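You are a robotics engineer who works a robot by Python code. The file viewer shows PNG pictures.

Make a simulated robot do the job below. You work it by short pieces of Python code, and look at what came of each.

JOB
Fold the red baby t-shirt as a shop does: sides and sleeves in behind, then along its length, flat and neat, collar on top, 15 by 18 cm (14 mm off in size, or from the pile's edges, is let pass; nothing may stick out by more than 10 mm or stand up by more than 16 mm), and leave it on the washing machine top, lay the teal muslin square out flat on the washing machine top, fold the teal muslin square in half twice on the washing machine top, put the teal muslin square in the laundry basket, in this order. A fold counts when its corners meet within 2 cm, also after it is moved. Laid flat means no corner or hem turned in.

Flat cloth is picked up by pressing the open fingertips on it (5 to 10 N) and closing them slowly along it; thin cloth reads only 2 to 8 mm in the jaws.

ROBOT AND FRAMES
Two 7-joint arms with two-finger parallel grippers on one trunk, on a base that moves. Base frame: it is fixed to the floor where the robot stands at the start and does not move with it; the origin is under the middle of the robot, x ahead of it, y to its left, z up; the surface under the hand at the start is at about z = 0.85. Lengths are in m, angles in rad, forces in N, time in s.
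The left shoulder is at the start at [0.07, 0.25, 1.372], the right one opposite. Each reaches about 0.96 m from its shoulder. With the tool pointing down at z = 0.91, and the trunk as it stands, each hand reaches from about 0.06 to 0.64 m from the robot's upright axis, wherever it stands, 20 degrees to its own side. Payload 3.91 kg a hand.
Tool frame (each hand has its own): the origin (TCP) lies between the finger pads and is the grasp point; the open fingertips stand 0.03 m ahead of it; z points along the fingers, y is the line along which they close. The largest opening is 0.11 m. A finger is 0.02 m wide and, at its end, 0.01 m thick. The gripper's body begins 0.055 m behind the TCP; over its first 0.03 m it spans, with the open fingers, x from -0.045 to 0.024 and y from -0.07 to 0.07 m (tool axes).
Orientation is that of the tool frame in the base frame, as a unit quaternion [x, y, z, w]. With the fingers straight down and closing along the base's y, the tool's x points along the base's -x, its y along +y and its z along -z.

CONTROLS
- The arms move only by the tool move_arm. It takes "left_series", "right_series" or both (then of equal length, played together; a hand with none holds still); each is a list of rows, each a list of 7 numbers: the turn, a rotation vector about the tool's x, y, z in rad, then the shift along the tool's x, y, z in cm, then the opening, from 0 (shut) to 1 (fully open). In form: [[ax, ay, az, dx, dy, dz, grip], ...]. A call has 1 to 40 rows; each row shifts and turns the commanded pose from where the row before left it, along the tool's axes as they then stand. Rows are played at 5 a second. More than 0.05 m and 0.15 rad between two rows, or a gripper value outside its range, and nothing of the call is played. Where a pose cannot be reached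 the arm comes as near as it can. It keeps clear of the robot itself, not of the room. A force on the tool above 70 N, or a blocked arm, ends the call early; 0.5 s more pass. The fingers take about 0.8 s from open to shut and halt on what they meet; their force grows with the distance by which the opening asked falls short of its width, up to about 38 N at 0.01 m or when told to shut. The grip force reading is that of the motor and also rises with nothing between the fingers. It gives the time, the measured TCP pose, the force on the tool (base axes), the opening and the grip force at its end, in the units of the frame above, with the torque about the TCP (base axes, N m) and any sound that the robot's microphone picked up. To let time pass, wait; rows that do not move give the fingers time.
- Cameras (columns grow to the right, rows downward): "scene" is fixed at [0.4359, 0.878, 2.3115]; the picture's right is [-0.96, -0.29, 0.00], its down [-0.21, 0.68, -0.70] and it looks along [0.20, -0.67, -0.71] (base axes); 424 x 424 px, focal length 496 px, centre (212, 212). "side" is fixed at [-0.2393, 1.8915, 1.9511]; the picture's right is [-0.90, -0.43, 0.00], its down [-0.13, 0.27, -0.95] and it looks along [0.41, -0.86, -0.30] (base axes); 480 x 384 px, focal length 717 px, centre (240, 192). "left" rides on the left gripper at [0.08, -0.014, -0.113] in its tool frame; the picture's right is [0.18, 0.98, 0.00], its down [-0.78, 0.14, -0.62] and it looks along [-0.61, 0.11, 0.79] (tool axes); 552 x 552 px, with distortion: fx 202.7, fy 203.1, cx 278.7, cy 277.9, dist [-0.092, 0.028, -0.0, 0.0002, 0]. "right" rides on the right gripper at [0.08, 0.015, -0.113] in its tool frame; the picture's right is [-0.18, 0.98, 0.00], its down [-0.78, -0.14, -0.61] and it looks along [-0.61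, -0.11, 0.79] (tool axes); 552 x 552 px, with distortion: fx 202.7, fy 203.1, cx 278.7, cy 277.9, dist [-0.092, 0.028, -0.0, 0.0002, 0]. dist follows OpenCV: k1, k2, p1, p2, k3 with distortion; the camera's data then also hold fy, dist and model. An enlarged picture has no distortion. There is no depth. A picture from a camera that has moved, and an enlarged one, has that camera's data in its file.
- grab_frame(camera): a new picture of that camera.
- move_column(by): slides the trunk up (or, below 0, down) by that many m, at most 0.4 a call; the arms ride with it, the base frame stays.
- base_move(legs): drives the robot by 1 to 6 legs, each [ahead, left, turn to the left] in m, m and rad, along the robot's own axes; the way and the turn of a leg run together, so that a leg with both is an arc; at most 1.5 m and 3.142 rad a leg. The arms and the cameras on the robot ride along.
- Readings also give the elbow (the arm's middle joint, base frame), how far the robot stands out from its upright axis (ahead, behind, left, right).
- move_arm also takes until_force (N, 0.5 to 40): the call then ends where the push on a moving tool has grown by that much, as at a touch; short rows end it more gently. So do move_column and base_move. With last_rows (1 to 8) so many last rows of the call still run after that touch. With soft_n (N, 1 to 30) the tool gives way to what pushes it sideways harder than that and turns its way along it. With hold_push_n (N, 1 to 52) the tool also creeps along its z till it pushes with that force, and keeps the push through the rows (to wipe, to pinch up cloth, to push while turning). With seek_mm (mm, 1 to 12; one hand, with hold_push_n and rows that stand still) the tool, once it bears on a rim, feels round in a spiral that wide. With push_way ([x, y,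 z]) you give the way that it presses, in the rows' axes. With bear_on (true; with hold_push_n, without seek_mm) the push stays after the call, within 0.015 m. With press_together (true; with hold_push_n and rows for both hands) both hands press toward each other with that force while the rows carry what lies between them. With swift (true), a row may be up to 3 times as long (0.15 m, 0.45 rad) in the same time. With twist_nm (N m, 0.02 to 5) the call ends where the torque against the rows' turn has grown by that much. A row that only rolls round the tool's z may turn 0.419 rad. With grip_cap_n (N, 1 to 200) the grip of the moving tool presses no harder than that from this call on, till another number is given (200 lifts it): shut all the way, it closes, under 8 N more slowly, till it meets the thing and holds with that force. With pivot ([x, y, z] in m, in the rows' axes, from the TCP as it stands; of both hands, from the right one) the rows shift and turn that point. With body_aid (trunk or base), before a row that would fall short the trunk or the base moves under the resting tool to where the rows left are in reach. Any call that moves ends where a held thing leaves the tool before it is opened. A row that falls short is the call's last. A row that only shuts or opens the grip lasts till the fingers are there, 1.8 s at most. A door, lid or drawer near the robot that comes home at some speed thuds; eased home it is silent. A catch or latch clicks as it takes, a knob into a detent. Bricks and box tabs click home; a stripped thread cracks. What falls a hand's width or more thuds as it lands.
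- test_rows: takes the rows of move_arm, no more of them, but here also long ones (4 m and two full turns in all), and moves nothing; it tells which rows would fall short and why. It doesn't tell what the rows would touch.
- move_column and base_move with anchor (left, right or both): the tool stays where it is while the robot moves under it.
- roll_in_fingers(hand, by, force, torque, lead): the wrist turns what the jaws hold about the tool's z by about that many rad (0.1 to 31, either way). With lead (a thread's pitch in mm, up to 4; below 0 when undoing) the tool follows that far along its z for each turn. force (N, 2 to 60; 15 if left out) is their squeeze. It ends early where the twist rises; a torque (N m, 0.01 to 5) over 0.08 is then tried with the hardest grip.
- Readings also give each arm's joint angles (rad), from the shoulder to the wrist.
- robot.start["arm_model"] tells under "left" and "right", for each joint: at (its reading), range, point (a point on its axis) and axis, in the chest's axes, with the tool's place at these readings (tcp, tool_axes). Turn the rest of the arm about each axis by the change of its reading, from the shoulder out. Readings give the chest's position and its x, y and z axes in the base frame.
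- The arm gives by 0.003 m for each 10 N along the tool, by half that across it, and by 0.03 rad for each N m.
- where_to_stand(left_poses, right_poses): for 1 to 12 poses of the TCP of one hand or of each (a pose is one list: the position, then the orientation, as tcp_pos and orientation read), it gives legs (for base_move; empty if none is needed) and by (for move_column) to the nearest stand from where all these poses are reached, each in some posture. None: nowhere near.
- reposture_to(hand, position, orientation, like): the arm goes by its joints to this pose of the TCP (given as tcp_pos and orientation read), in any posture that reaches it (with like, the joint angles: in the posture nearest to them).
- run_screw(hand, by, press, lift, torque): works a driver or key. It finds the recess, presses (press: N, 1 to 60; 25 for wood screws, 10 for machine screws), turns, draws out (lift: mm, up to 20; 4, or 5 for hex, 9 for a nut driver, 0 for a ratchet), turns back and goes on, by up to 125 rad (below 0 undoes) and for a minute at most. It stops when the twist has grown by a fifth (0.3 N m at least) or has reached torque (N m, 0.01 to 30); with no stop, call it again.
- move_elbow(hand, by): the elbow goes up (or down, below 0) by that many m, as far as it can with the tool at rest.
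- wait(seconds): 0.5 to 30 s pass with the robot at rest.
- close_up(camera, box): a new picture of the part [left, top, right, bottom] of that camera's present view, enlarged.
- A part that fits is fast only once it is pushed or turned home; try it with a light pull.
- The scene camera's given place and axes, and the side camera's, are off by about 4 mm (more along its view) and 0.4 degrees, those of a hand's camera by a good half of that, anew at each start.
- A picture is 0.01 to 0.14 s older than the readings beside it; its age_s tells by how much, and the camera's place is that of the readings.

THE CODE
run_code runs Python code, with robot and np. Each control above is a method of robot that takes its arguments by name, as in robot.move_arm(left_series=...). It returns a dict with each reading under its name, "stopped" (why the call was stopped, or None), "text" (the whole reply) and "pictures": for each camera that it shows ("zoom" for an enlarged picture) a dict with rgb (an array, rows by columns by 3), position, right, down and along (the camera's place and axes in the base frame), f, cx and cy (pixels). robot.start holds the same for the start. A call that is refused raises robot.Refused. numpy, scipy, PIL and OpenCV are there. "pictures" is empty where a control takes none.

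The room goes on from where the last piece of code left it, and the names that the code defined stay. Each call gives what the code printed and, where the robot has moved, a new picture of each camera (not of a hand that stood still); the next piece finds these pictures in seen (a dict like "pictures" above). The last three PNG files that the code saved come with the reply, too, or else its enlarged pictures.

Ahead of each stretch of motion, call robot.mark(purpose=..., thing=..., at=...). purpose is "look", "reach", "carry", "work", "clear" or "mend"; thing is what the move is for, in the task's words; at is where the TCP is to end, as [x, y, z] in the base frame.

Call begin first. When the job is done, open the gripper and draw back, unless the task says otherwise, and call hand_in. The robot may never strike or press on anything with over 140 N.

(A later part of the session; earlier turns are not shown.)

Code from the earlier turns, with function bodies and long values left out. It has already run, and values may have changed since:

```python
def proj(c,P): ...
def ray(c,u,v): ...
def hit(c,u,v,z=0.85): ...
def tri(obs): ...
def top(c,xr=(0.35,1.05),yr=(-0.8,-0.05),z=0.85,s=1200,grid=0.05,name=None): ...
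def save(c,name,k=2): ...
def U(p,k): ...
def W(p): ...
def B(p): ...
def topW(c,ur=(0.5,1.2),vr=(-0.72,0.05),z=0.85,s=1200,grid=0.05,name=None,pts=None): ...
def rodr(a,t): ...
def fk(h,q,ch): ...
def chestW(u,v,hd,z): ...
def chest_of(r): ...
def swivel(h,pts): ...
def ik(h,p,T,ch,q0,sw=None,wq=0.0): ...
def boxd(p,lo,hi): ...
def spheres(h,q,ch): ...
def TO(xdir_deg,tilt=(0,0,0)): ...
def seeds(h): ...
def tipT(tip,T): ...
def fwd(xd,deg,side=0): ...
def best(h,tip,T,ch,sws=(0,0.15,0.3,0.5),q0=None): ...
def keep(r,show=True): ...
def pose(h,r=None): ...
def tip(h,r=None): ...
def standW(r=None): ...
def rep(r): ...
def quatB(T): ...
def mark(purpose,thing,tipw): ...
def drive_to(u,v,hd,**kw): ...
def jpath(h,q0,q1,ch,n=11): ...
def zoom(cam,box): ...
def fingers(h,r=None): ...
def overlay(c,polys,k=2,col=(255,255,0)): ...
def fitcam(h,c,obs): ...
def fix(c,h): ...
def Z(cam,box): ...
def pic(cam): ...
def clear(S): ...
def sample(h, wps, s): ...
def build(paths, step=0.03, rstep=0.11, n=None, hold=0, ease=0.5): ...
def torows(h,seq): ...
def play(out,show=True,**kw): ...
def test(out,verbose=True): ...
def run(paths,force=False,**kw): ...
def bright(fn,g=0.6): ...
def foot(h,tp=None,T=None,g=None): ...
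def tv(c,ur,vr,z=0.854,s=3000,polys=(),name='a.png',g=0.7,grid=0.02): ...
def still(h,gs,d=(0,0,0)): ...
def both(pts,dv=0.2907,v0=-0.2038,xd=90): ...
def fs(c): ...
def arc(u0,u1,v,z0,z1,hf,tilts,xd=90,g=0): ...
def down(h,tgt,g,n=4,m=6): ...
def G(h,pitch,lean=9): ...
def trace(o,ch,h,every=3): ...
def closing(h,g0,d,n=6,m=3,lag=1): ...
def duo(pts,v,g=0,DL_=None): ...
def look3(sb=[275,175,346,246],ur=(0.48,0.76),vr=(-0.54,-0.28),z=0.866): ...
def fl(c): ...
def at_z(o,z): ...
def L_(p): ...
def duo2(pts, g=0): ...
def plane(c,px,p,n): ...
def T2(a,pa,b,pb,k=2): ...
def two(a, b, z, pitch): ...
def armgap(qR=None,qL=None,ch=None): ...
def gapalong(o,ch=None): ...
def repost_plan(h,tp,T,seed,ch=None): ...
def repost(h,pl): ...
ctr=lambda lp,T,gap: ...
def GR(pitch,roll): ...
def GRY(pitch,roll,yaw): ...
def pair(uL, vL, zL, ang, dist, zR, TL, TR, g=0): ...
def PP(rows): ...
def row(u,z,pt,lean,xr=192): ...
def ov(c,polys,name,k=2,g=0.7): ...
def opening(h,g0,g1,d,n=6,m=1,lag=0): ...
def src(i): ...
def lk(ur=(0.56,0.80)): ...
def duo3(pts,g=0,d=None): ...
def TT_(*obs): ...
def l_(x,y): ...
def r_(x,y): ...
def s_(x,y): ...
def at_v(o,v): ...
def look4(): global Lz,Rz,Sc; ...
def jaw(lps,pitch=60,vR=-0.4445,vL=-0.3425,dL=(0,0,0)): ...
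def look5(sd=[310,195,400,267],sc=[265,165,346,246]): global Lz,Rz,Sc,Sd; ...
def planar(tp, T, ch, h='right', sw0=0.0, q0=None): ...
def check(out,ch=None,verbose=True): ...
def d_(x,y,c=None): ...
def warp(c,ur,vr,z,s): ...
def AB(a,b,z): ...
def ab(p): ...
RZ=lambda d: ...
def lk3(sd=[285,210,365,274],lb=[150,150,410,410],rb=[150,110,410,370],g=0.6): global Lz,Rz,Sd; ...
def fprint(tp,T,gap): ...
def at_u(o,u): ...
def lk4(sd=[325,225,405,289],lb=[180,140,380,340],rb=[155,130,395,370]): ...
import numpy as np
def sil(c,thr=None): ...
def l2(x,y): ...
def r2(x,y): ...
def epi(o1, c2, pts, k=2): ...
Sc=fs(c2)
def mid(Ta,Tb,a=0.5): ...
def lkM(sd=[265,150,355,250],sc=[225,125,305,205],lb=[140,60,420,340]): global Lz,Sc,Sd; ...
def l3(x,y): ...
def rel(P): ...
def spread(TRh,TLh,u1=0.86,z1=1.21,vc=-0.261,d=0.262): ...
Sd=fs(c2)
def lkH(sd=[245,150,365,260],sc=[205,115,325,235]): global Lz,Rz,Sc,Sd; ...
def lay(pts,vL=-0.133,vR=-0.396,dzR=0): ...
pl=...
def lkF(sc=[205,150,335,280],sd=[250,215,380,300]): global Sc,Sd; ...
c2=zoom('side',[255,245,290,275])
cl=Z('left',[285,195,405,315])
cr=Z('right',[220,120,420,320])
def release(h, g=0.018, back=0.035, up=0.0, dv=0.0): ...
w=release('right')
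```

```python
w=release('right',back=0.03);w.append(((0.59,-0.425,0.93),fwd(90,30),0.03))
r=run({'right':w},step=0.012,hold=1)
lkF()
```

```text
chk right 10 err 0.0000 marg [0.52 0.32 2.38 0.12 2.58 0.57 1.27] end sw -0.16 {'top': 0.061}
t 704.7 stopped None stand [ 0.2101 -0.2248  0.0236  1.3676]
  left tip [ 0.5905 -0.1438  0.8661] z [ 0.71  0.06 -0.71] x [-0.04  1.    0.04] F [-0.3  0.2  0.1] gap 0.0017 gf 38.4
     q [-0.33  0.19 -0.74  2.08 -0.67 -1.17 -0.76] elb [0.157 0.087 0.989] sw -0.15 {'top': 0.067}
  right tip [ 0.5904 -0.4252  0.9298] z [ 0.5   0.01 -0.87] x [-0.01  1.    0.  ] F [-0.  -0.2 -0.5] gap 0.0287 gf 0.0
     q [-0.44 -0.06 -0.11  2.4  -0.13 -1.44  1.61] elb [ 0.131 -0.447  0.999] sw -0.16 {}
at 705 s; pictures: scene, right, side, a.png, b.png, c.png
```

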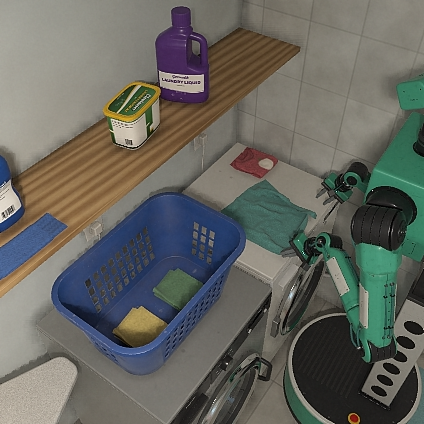

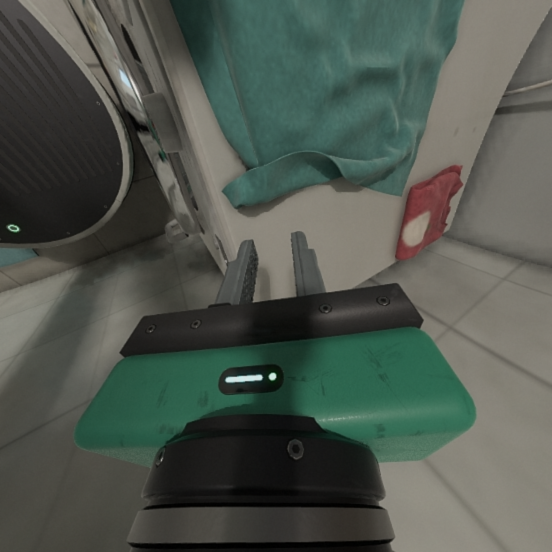

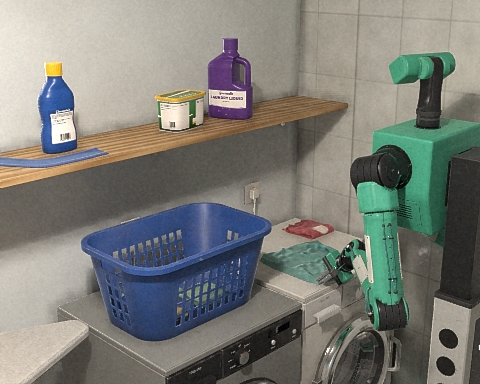

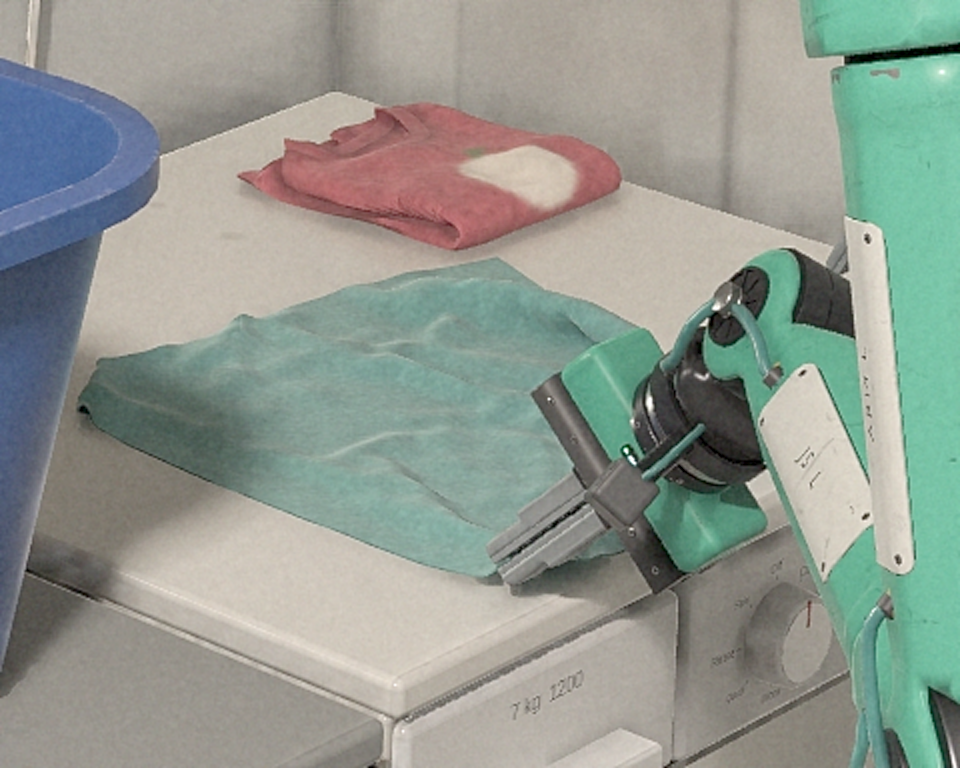

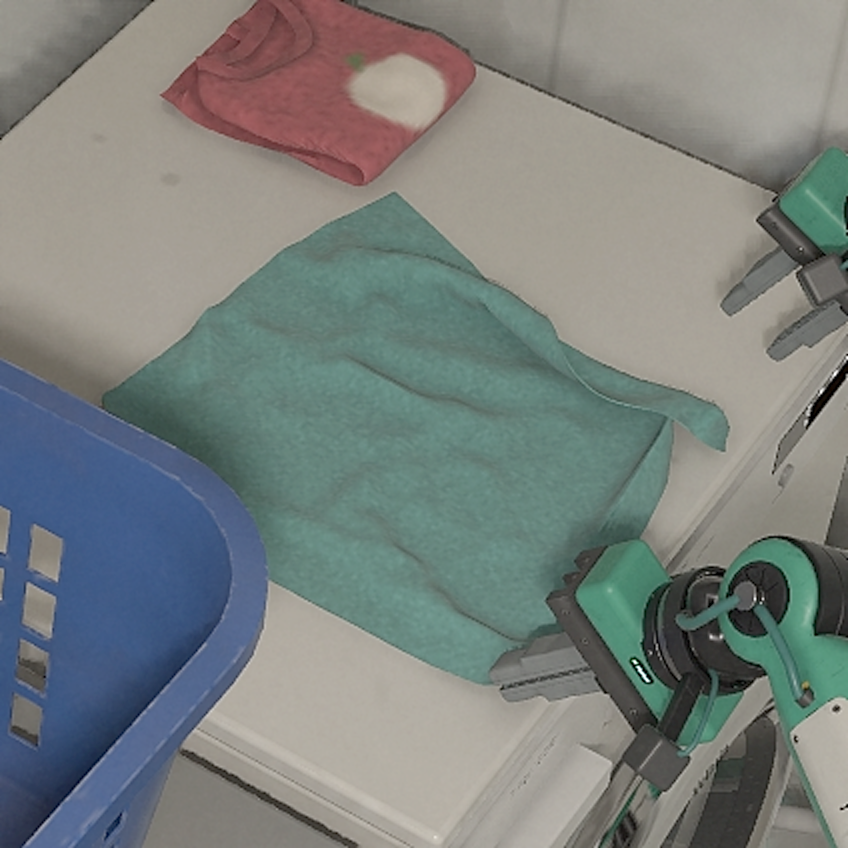

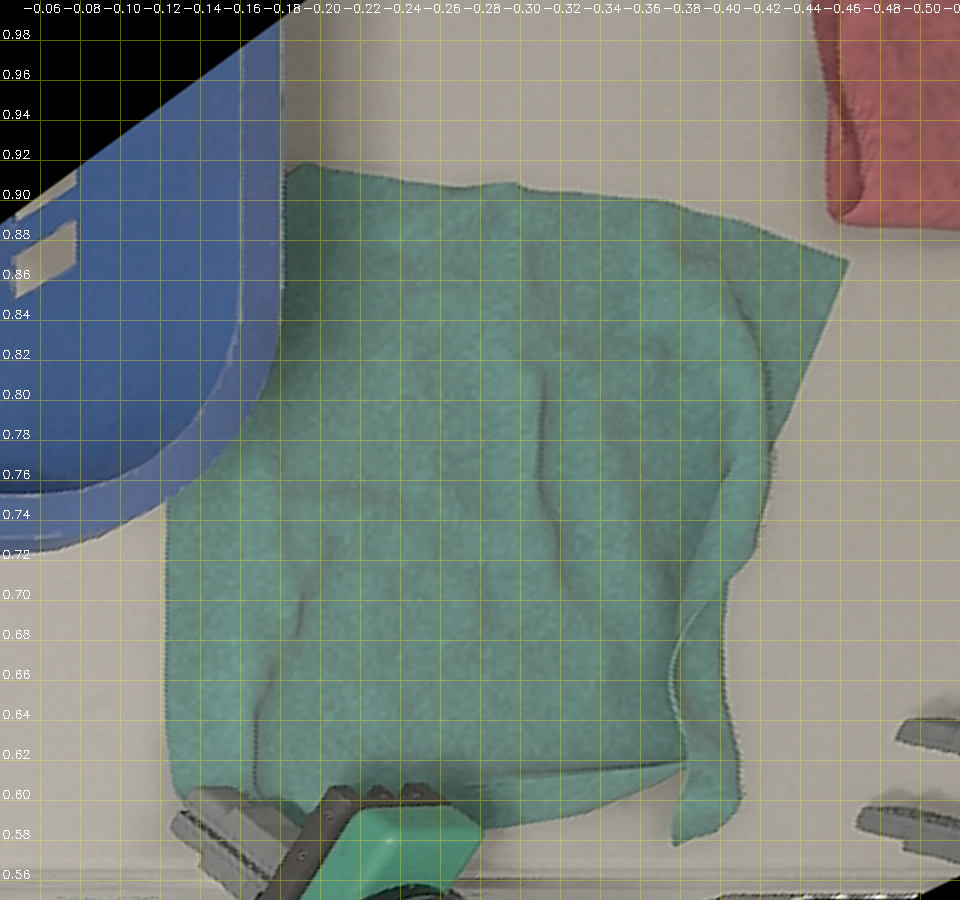

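```python
Rz=Z('right',[170,40,370,240]);save(Rz,'a.png',2);bright('a.png',0.55)
c2=zoom('scene',[280,190,325,235]);save(c2,'b.png',2);bright('b.png',0.7);Sc2=fs(c2)
Rw=Z('right',[150,0,470,320]);tv(Rw,(0.55,0.92),(-0.50,-0.22),z=0.858,s=2800,name='c.png',g=0.55)
```

```text
at 705 s; pictures: a.png, b.png, c.png
```

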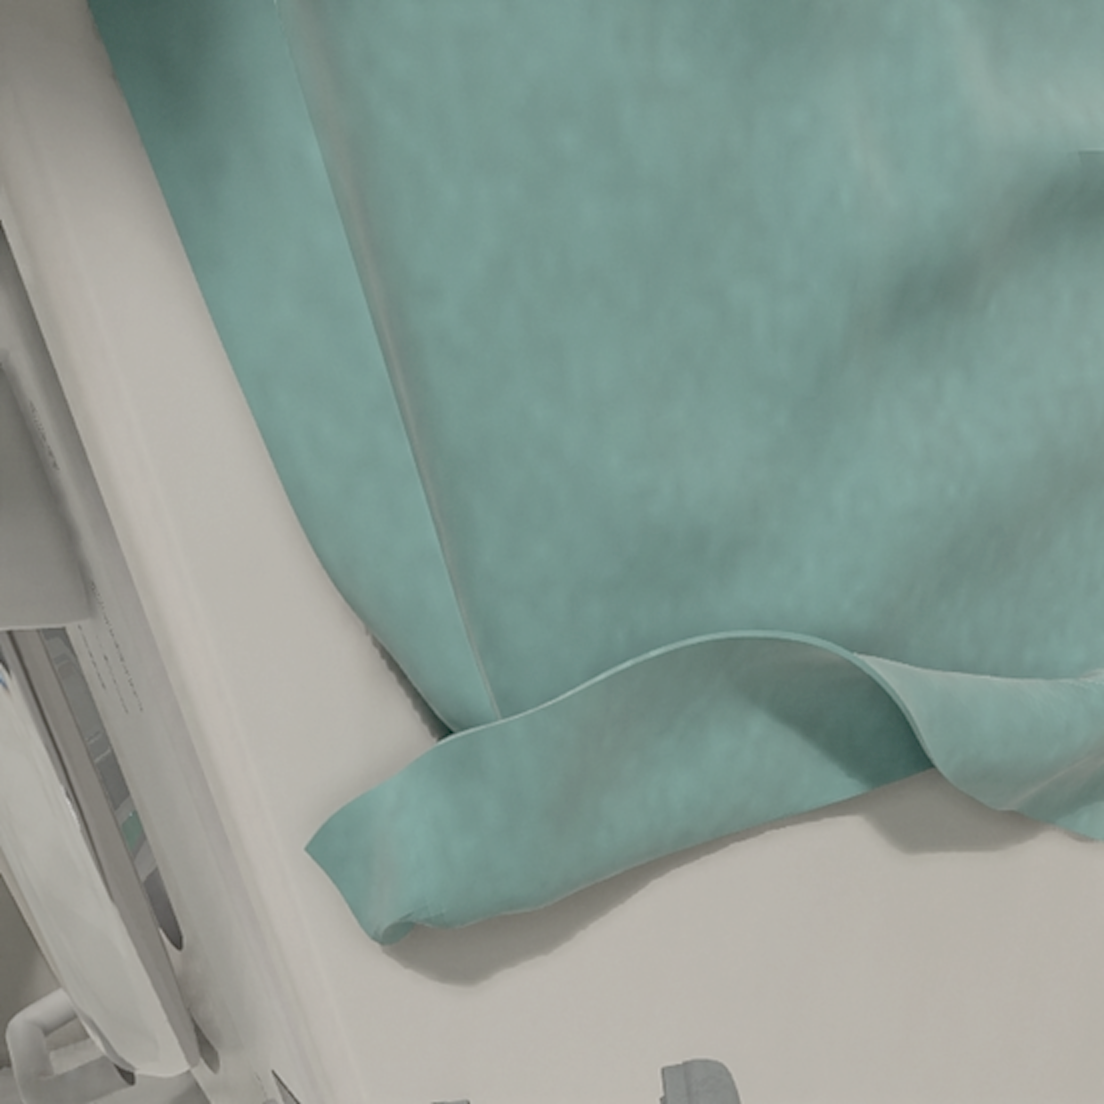

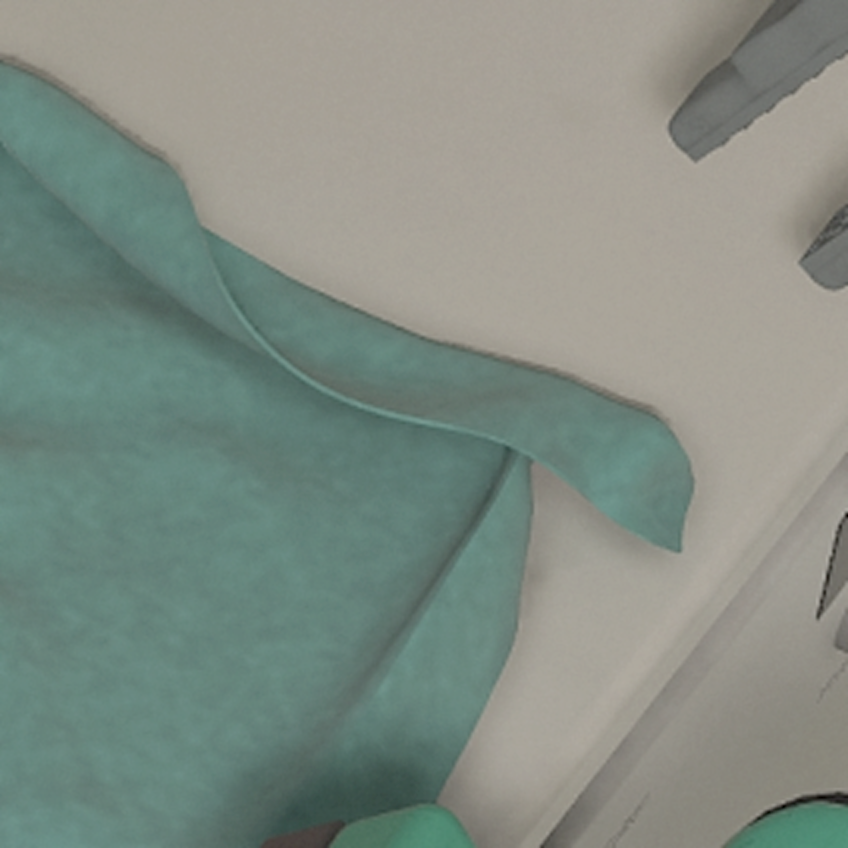

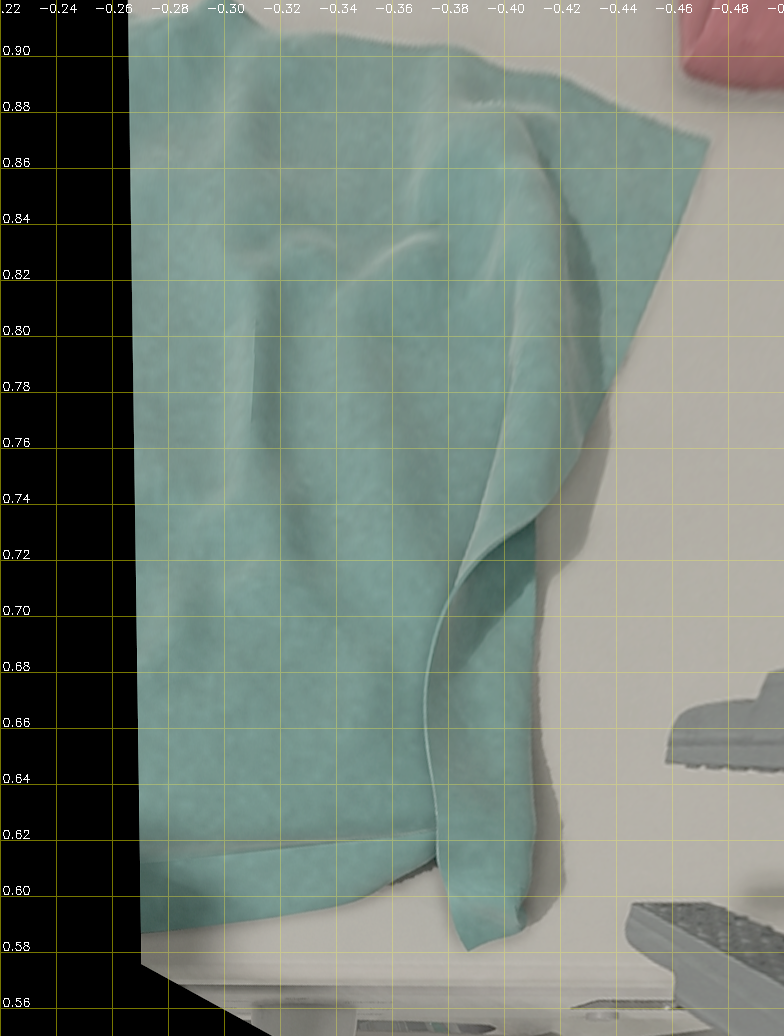

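```python
hem=[(682,552),(600,505),(515,447),(430,423),(360,402),(290,370),(240,310),(205,230),(170,163)]
for p in [(305,847),(370,790),(440,740),(560,695),(680,640),(760,632),(860,655),(935,765),(1010,810)]: print(p,epi(r2(*p),Sc2,hem))
ridge=[(515,447),(470,525),(420,600),(370,680),(300,760)]
for p in [(497,715),(440,560),(380,360),(320,150)]: print('ridge',p,epi(r2(*p),Sc2,ridge))
ne=[(530,465),(527,560),(515,640),(470,735),(440,800)]
for p in [(450,730),(370,630),(310,540),(230,370)]: print('near',p,epi(r2(*p),Sc2,ne))
```

```text
(305, 847) (array([ 0.5839, -0.3897,  0.8436]), 6.0315620902664835e-05, array([668., 544.]))
(370, 790) (array([ 0.597 , -0.3817,  0.8541]), 9.931206909130761e-05, array([603., 507.]))
(440, 740) (array([ 0.6095, -0.3755,  0.8639]), 0.00017088507177349515, array([544., 467.]))
(560, 695) (array([ 0.6351, -0.3739,  0.8633]), 9.997929650948327e-05, array([436., 425.]))
(680, 640) (array([ 0.6636, -0.3706,  0.8628]), 0.0001052867926819993, array([312., 380.]))
(760, 632) (array([ 0.6788, -0.3723,  0.8679]), 6.374116161983293e-05, array([257., 331.]))
(860, 655) (array([ 0.6954, -0.3796,  0.8781]), 9.306870255639435e-05, array([212., 247.]))
(935, 765) (array([ 0.7201, -0.4055,  0.8716]), 0.0017402269448104546, array([170., 163.]))
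(1010, 810) (array([ 0.724 , -0.4103,  0.8795]), 0.011606166976158029, array([170., 163.]))
ridge (497, 715) (array([ 0.6175, -0.3732,  0.869 ]), 0.0015361275168073864, array([515., 447.]))
ridge (440, 560) (array([ 0.6108, -0.3497,  0.8788]), 2.441620213553316e-05, array([492., 487.]))
ridge (380, 360) (array([ 0.6085, -0.3259,  0.8785]), 1.5627909175233456e-05, array([448., 559.]))
ridge (320, 150) (array([ 0.6069, -0.3053,  0.8785]), 2.3308579550427774e-05, array([408., 619.]))
near (450, 730) (array([ 0.6124, -0.3747,  0.8617]), 8.702061589105397e-05, array([530., 472.]))
near (370, 630) (array([ 0.6032, -0.3572,  0.8596]), 4.402289184216687e-05, array([528., 544.]))
near (310, 540) (array([ 0.5973, -0.3435,  0.8595]), 6.941013295371141e-05, array([522., 593.]))
near (230, 370) (array([ 0.5896, -0.3233,  0.869 ]), 6.276543739594879e-05, array([516., 634.]))
at 705 s; pictures: none, as the robot has not moved
```

```python
TSw=fwd(90,11)
mark('work','teal muslin square',(0.625,-0.465,0.861))
r=run({'right':[((0.635,-0.365,0.915),fwd(90,18),0.005),((0.657,-0.333,0.885),TSw,0.0),((0.657,-0.336,0.862),TSw,0.0)]},step=0.02)
if r is not None and r['stopped'] is None:
    r=run({'right':[((0.653,-0.37,0.8612),TSw,0.0),((0.645,-0.415,0.8612),TSw,0.0)]},step=0.012,hold=1)
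lkF(sc=[255,170,335,250],sd=[290,225,370,289])
```

```text
chk right 9 err 0.0000 marg [0.76 0.17 2.37 0.14 2.58 0.24 1.33] end sw -0.30 {}
t 706.9 stopped None stand [ 0.2101 -0.2248  0.0236  1.3674]
  left tip [ 0.5905 -0.1435  0.8659] z [ 0.71  0.06 -0.71] x [-0.04  1.    0.04] F [0.4 0.  0. ] gap 0.0017 gf 37.2
     q [-0.33  0.19 -0.74  2.08 -0.67 -1.17 -0.76] elb [0.156 0.087 0.989] sw -0.15 {'top': 0.066}
  right tip [ 0.6577 -0.3364  0.8616] z [ 0.19  0.   -0.98] x [0.01 1.   0.  ] F [-0.2  0.5 -0.2] gap 0.0 gf 25.5
     q [-0.08 -0.12 -0.26  1.97 -0.19 -1.73  1.79] elb [ 0.27  -0.417  0.971] sw -0.18 {'top': 0.074}
 chk right 9 err 0.0000 marg [1.03 0.29 2.33 0.47 2.69 0.27 1.23] end sw -0.04 {}
t 709.1 stopped None stand [ 0.2101 -0.2248  0.0236  1.3678]
  left tip [ 0.5907 -0.1439  0.8659] z [ 0.71  0.06 -0.71] x [-0.04  1.    0.04] F [ 0.3  0.2 -0.1] gap 0.0017 gf 38.9
     q [-0.33  0.19 -0.74  2.08 -0.67 -1.17 -0.76] elb [0.156 0.087 0.989] sw -0.15 {'top': 0.066}
  right tip [ 0.6445 -0.4154  0.8612] z [ 0.19 -0.   -0.98] x [-0.    1.   -0.01] F [-0.4  0.4 -0.5] gap 0.0 gf 25.5
     q [-0.13 -0.02 -0.13  2.05 -0.06 -1.73  1.69] elb [ 0.25  -0.463  0.969] sw -0.04 {'wall': 0.08, 'top': 0.073}
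at 709 s; pictures: scene, right, side, a.png, b.png, c.png
```

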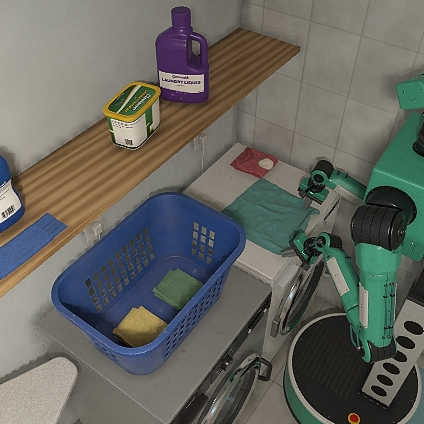

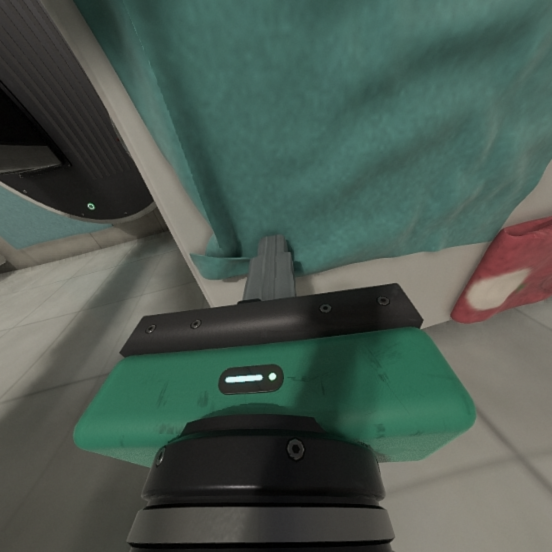

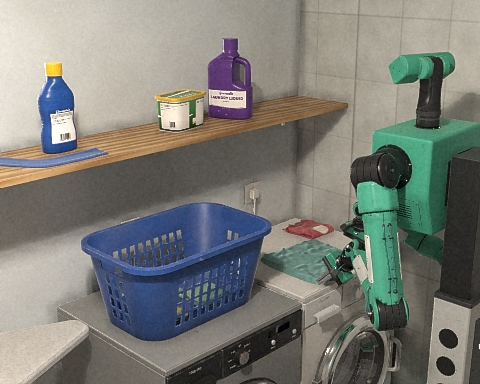

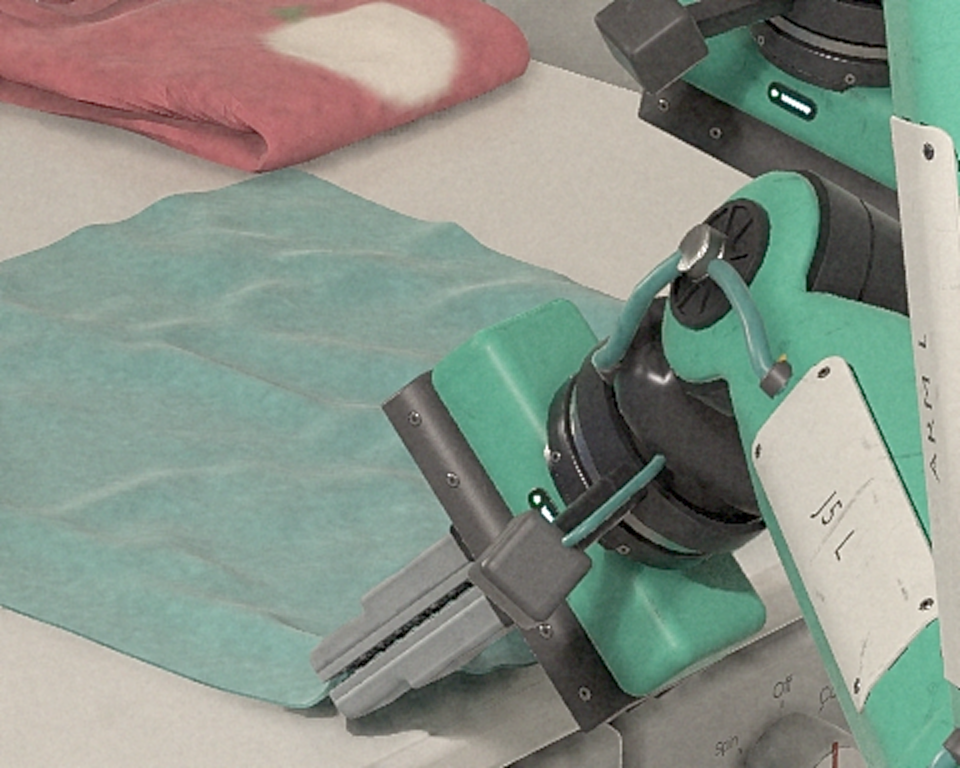

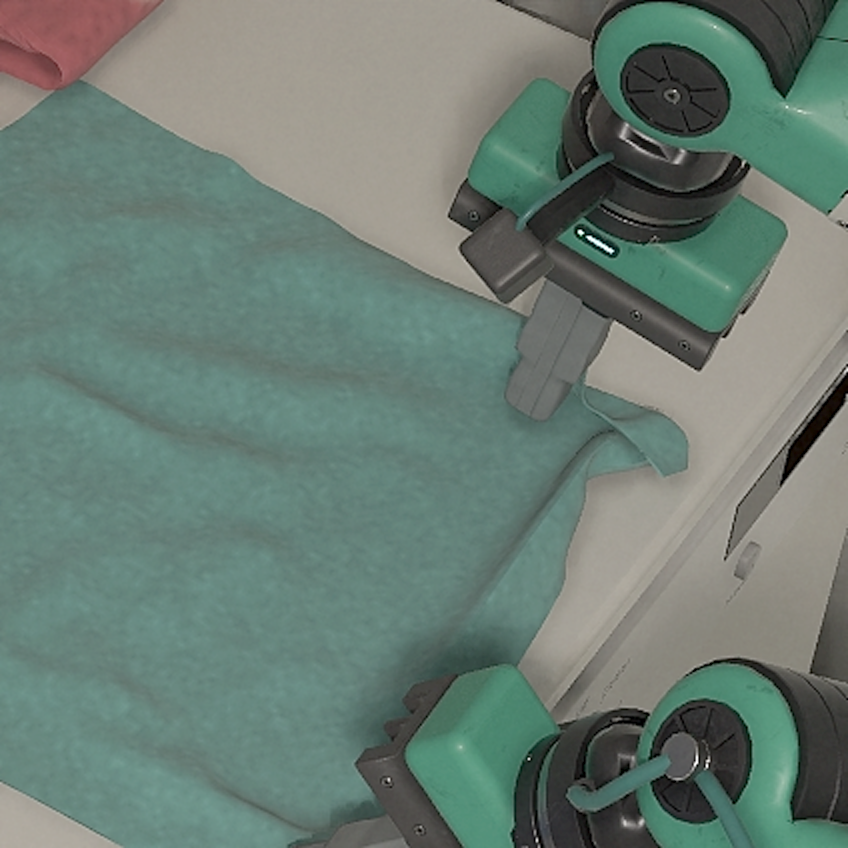

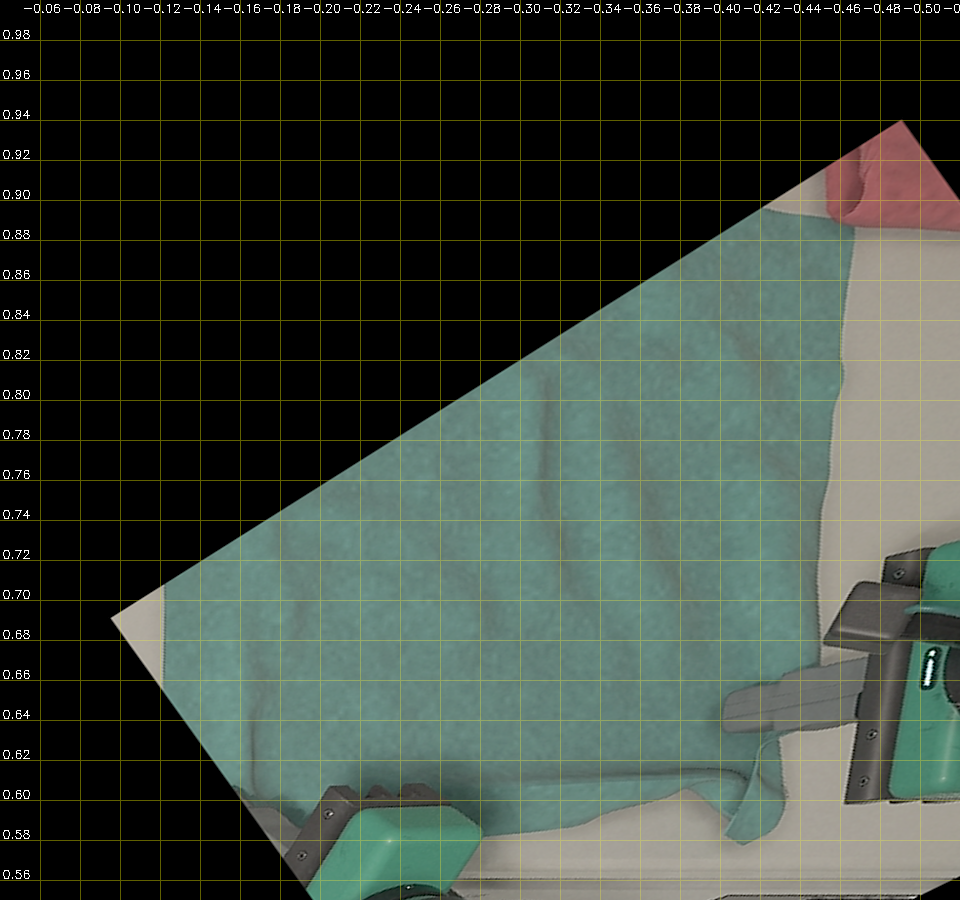

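```python
print(tip('left'),tip('right'))
```

```text
[ 0.5907 -0.1439  0.8659] [ 0.6445 -0.4154  0.8612]
at 709 s; pictures: none, as the robot has not moved
```

```python
lkF()
```

```text
at 709 s; pictures: a.png, b.png, c.png
```

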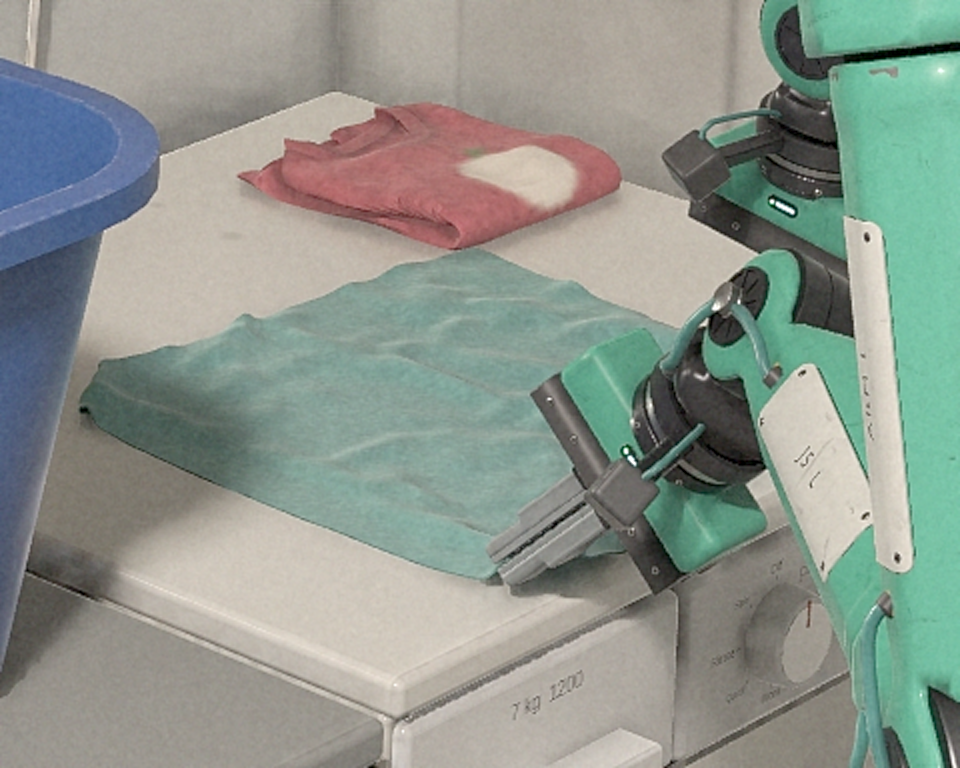

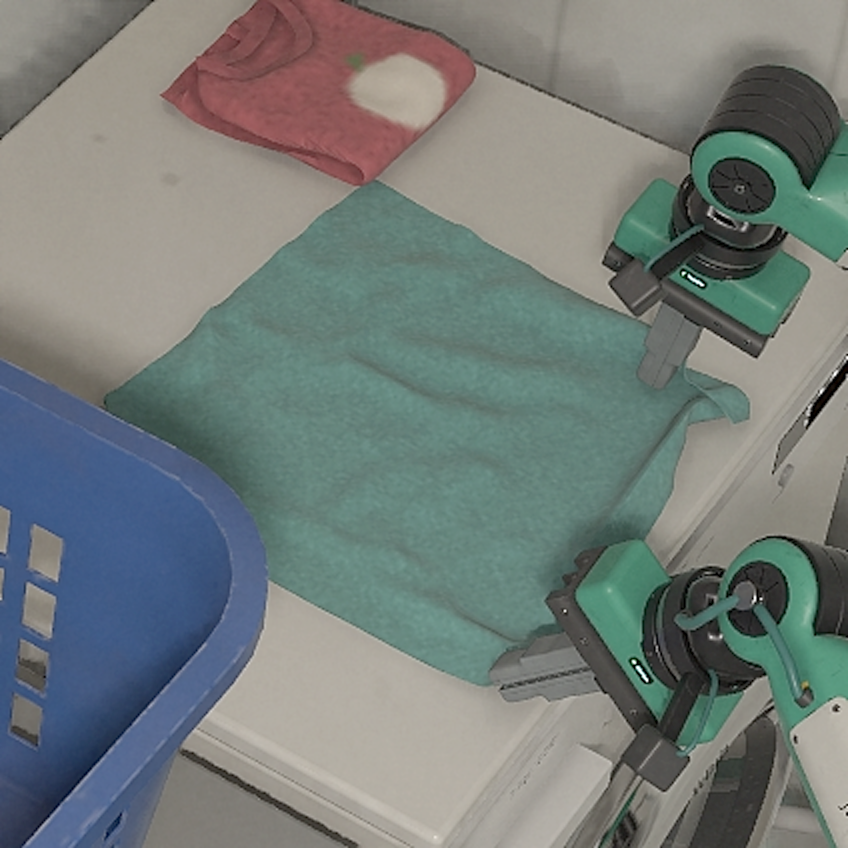

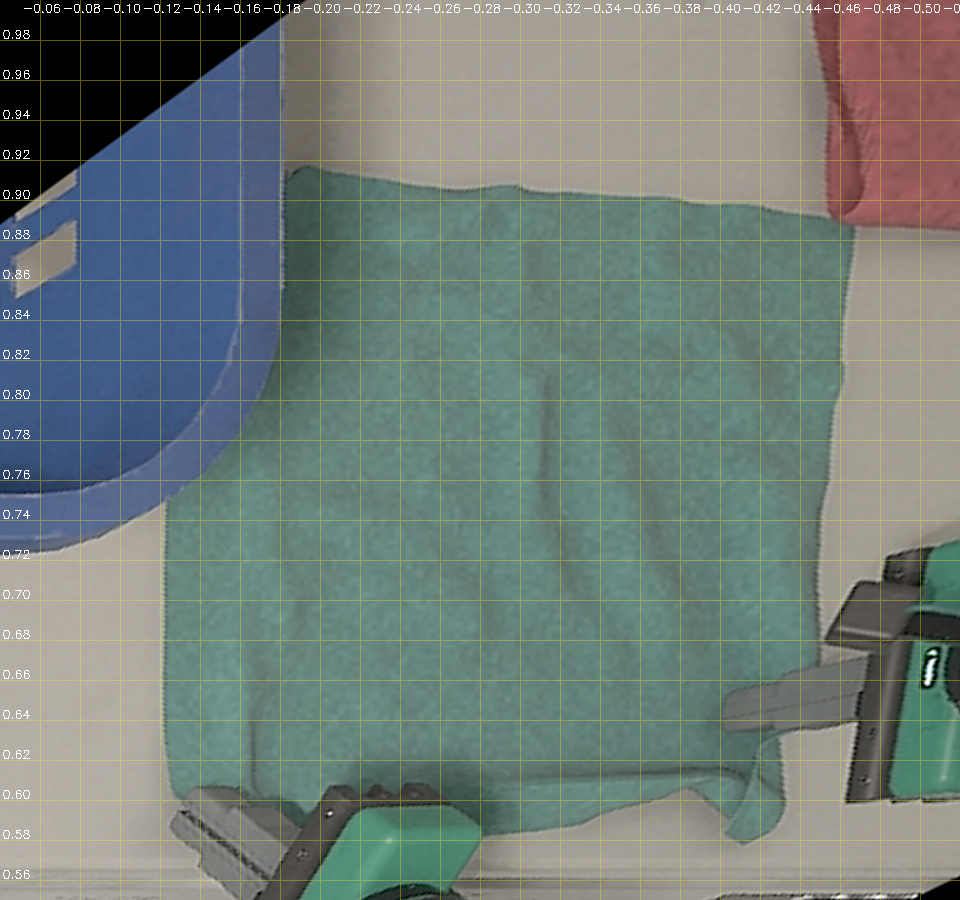

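```python
c=zoom('scene',[296,190,328,222]);save(c,'a.png',2);bright('a.png',0.7)
Rz=robot.grab_frame(camera='right')['pictures']['right'];save(Rz,'b.png',2);bright('b.png',0.7)
Lz=robot.grab_frame(camera='left')['pictures']['left'];save(Lz,'c.png',2);bright('c.png',0.7)
```

```text
at 709 s; pictures: a.png, b.png, c.png
```

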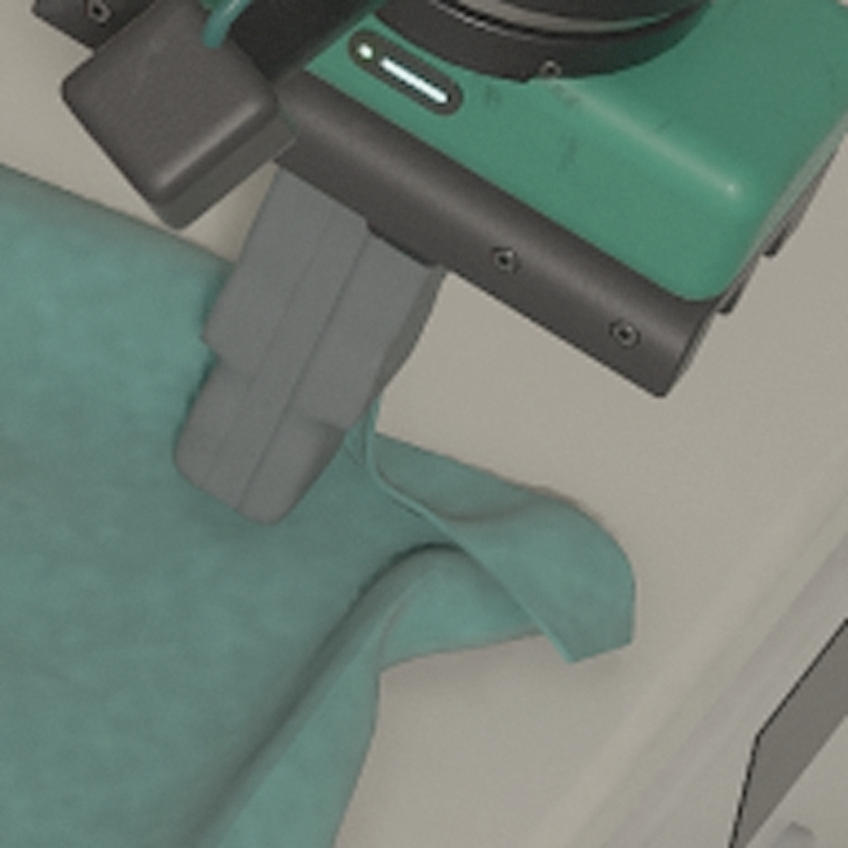

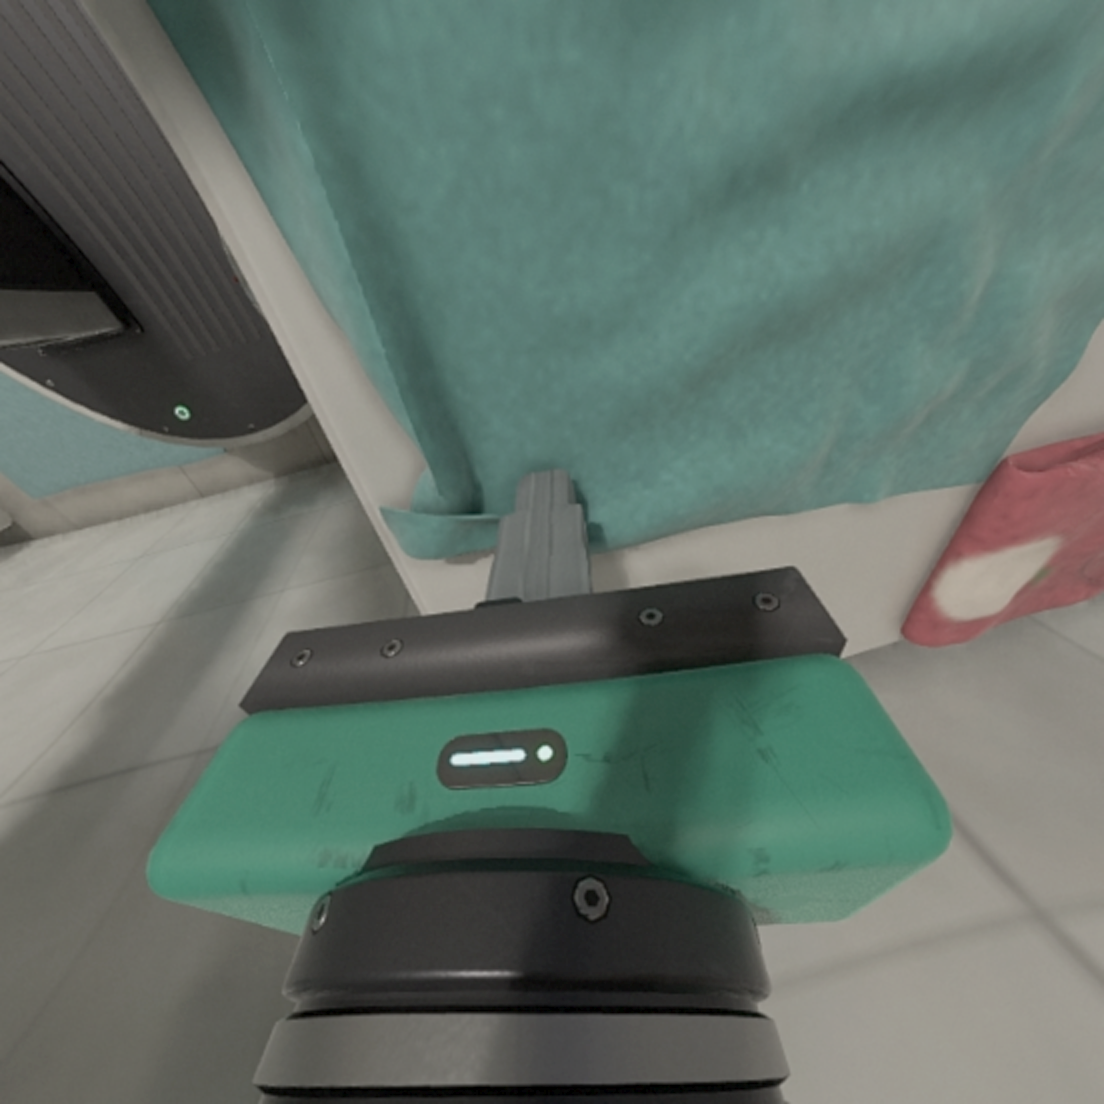

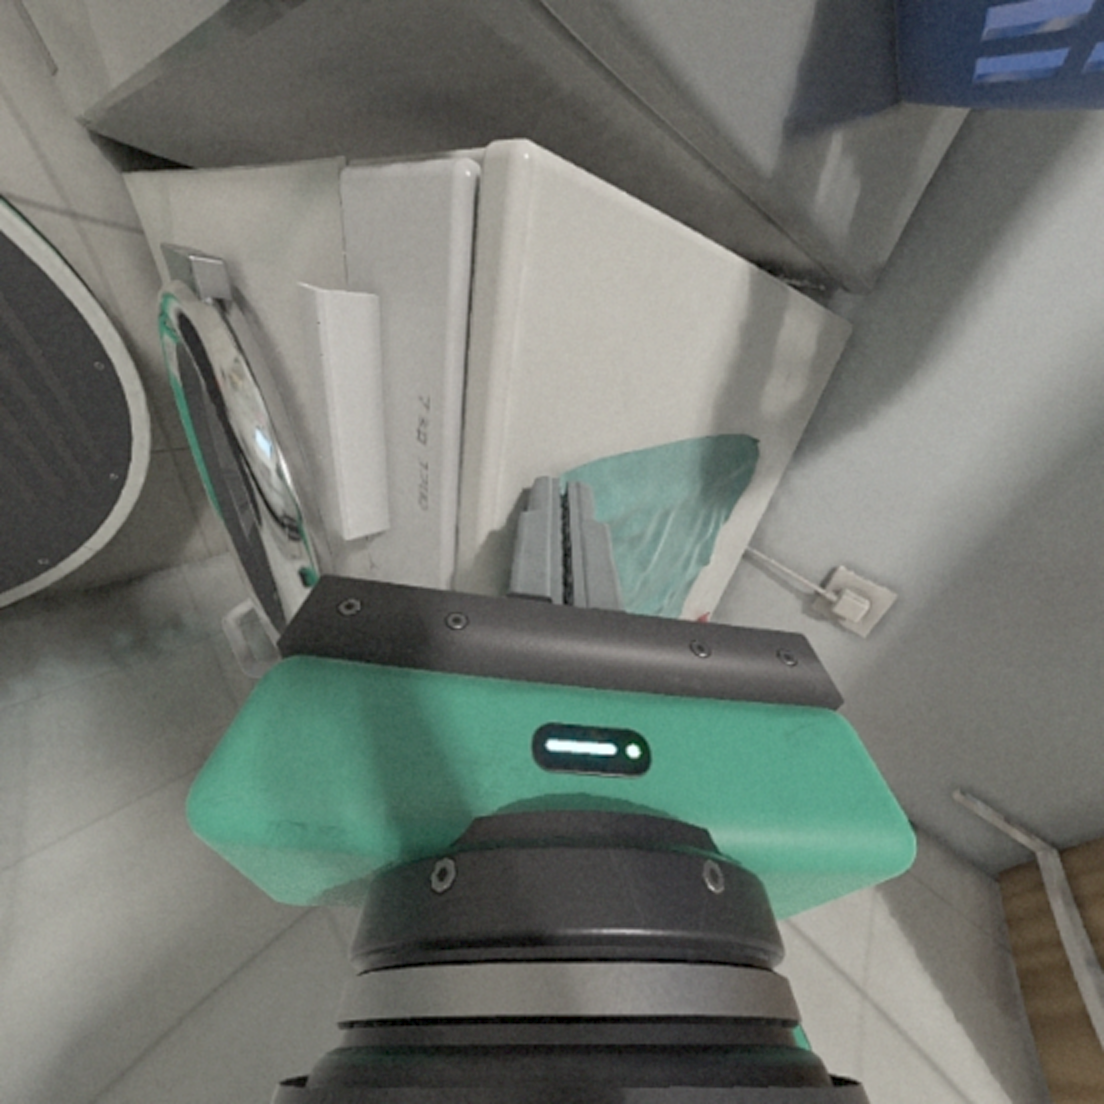

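```python
mark('work','teal muslin square',(0.59,-0.475,0.862))
r=run({'right':[((0.622,-0.424,0.8605),TSw,0),((0.603,-0.445,0.860),TSw,0),((0.590,-0.478,0.861),TSw,0)]},step=0.008,hold=1)
print(tip('right'))
c=zoom('scene',[296,186,332,222]);save(c,'a.png',2);bright('a.png',0.7)
Rz=robot.grab_frame(camera='right')['pictures']['right'];save(Rz,'b.png',2);bright('b.png',0.7)
c2=zoom('scene',[205,150,335,280]);Sc=fs(c2);_=tv(Sc,(0.55,1.0),(-0.52,-0.04),z=0.857,s=2000,name='c.png')
```

```text
chk right 15 err 0.0000 marg [0.87 0.39 2.44 0.34 2.8  0.28 1.31] end sw 0.10 {'wall': 0.051}
t 712.1 stopped None stand [ 0.2101 -0.2248  0.0236  1.3673]
  left tip [ 0.5907 -0.1442  0.8659] z [ 0.71  0.06 -0.71] x [-0.04  1.    0.04] F [0.  0.2 0.1] gap 0.0017 gf 37.9
     q [-0.33  0.19 -0.74  2.08 -0.67 -1.17 -0.76] elb [0.157 0.087 0.988] sw -0.15 {'top': 0.066}
  right tip [ 0.5905 -0.4773  0.8606] z [ 0.19 -0.   -0.98] x [ 0.01  1.   -0.  ] F [ 0.1  0.3 -0.5] gap 0.0 gf 26.1
     q [-0.29  0.06 -0.    2.18  0.04 -1.7   1.64] elb [ 0.191 -0.498  0.979] sw 0.09 {'wall': 0.052, 'top': 0.079}
[ 0.5905 -0.4773  0.8606]
at 712 s; pictures: scene, right, side, a.png, b.png, c.png
```

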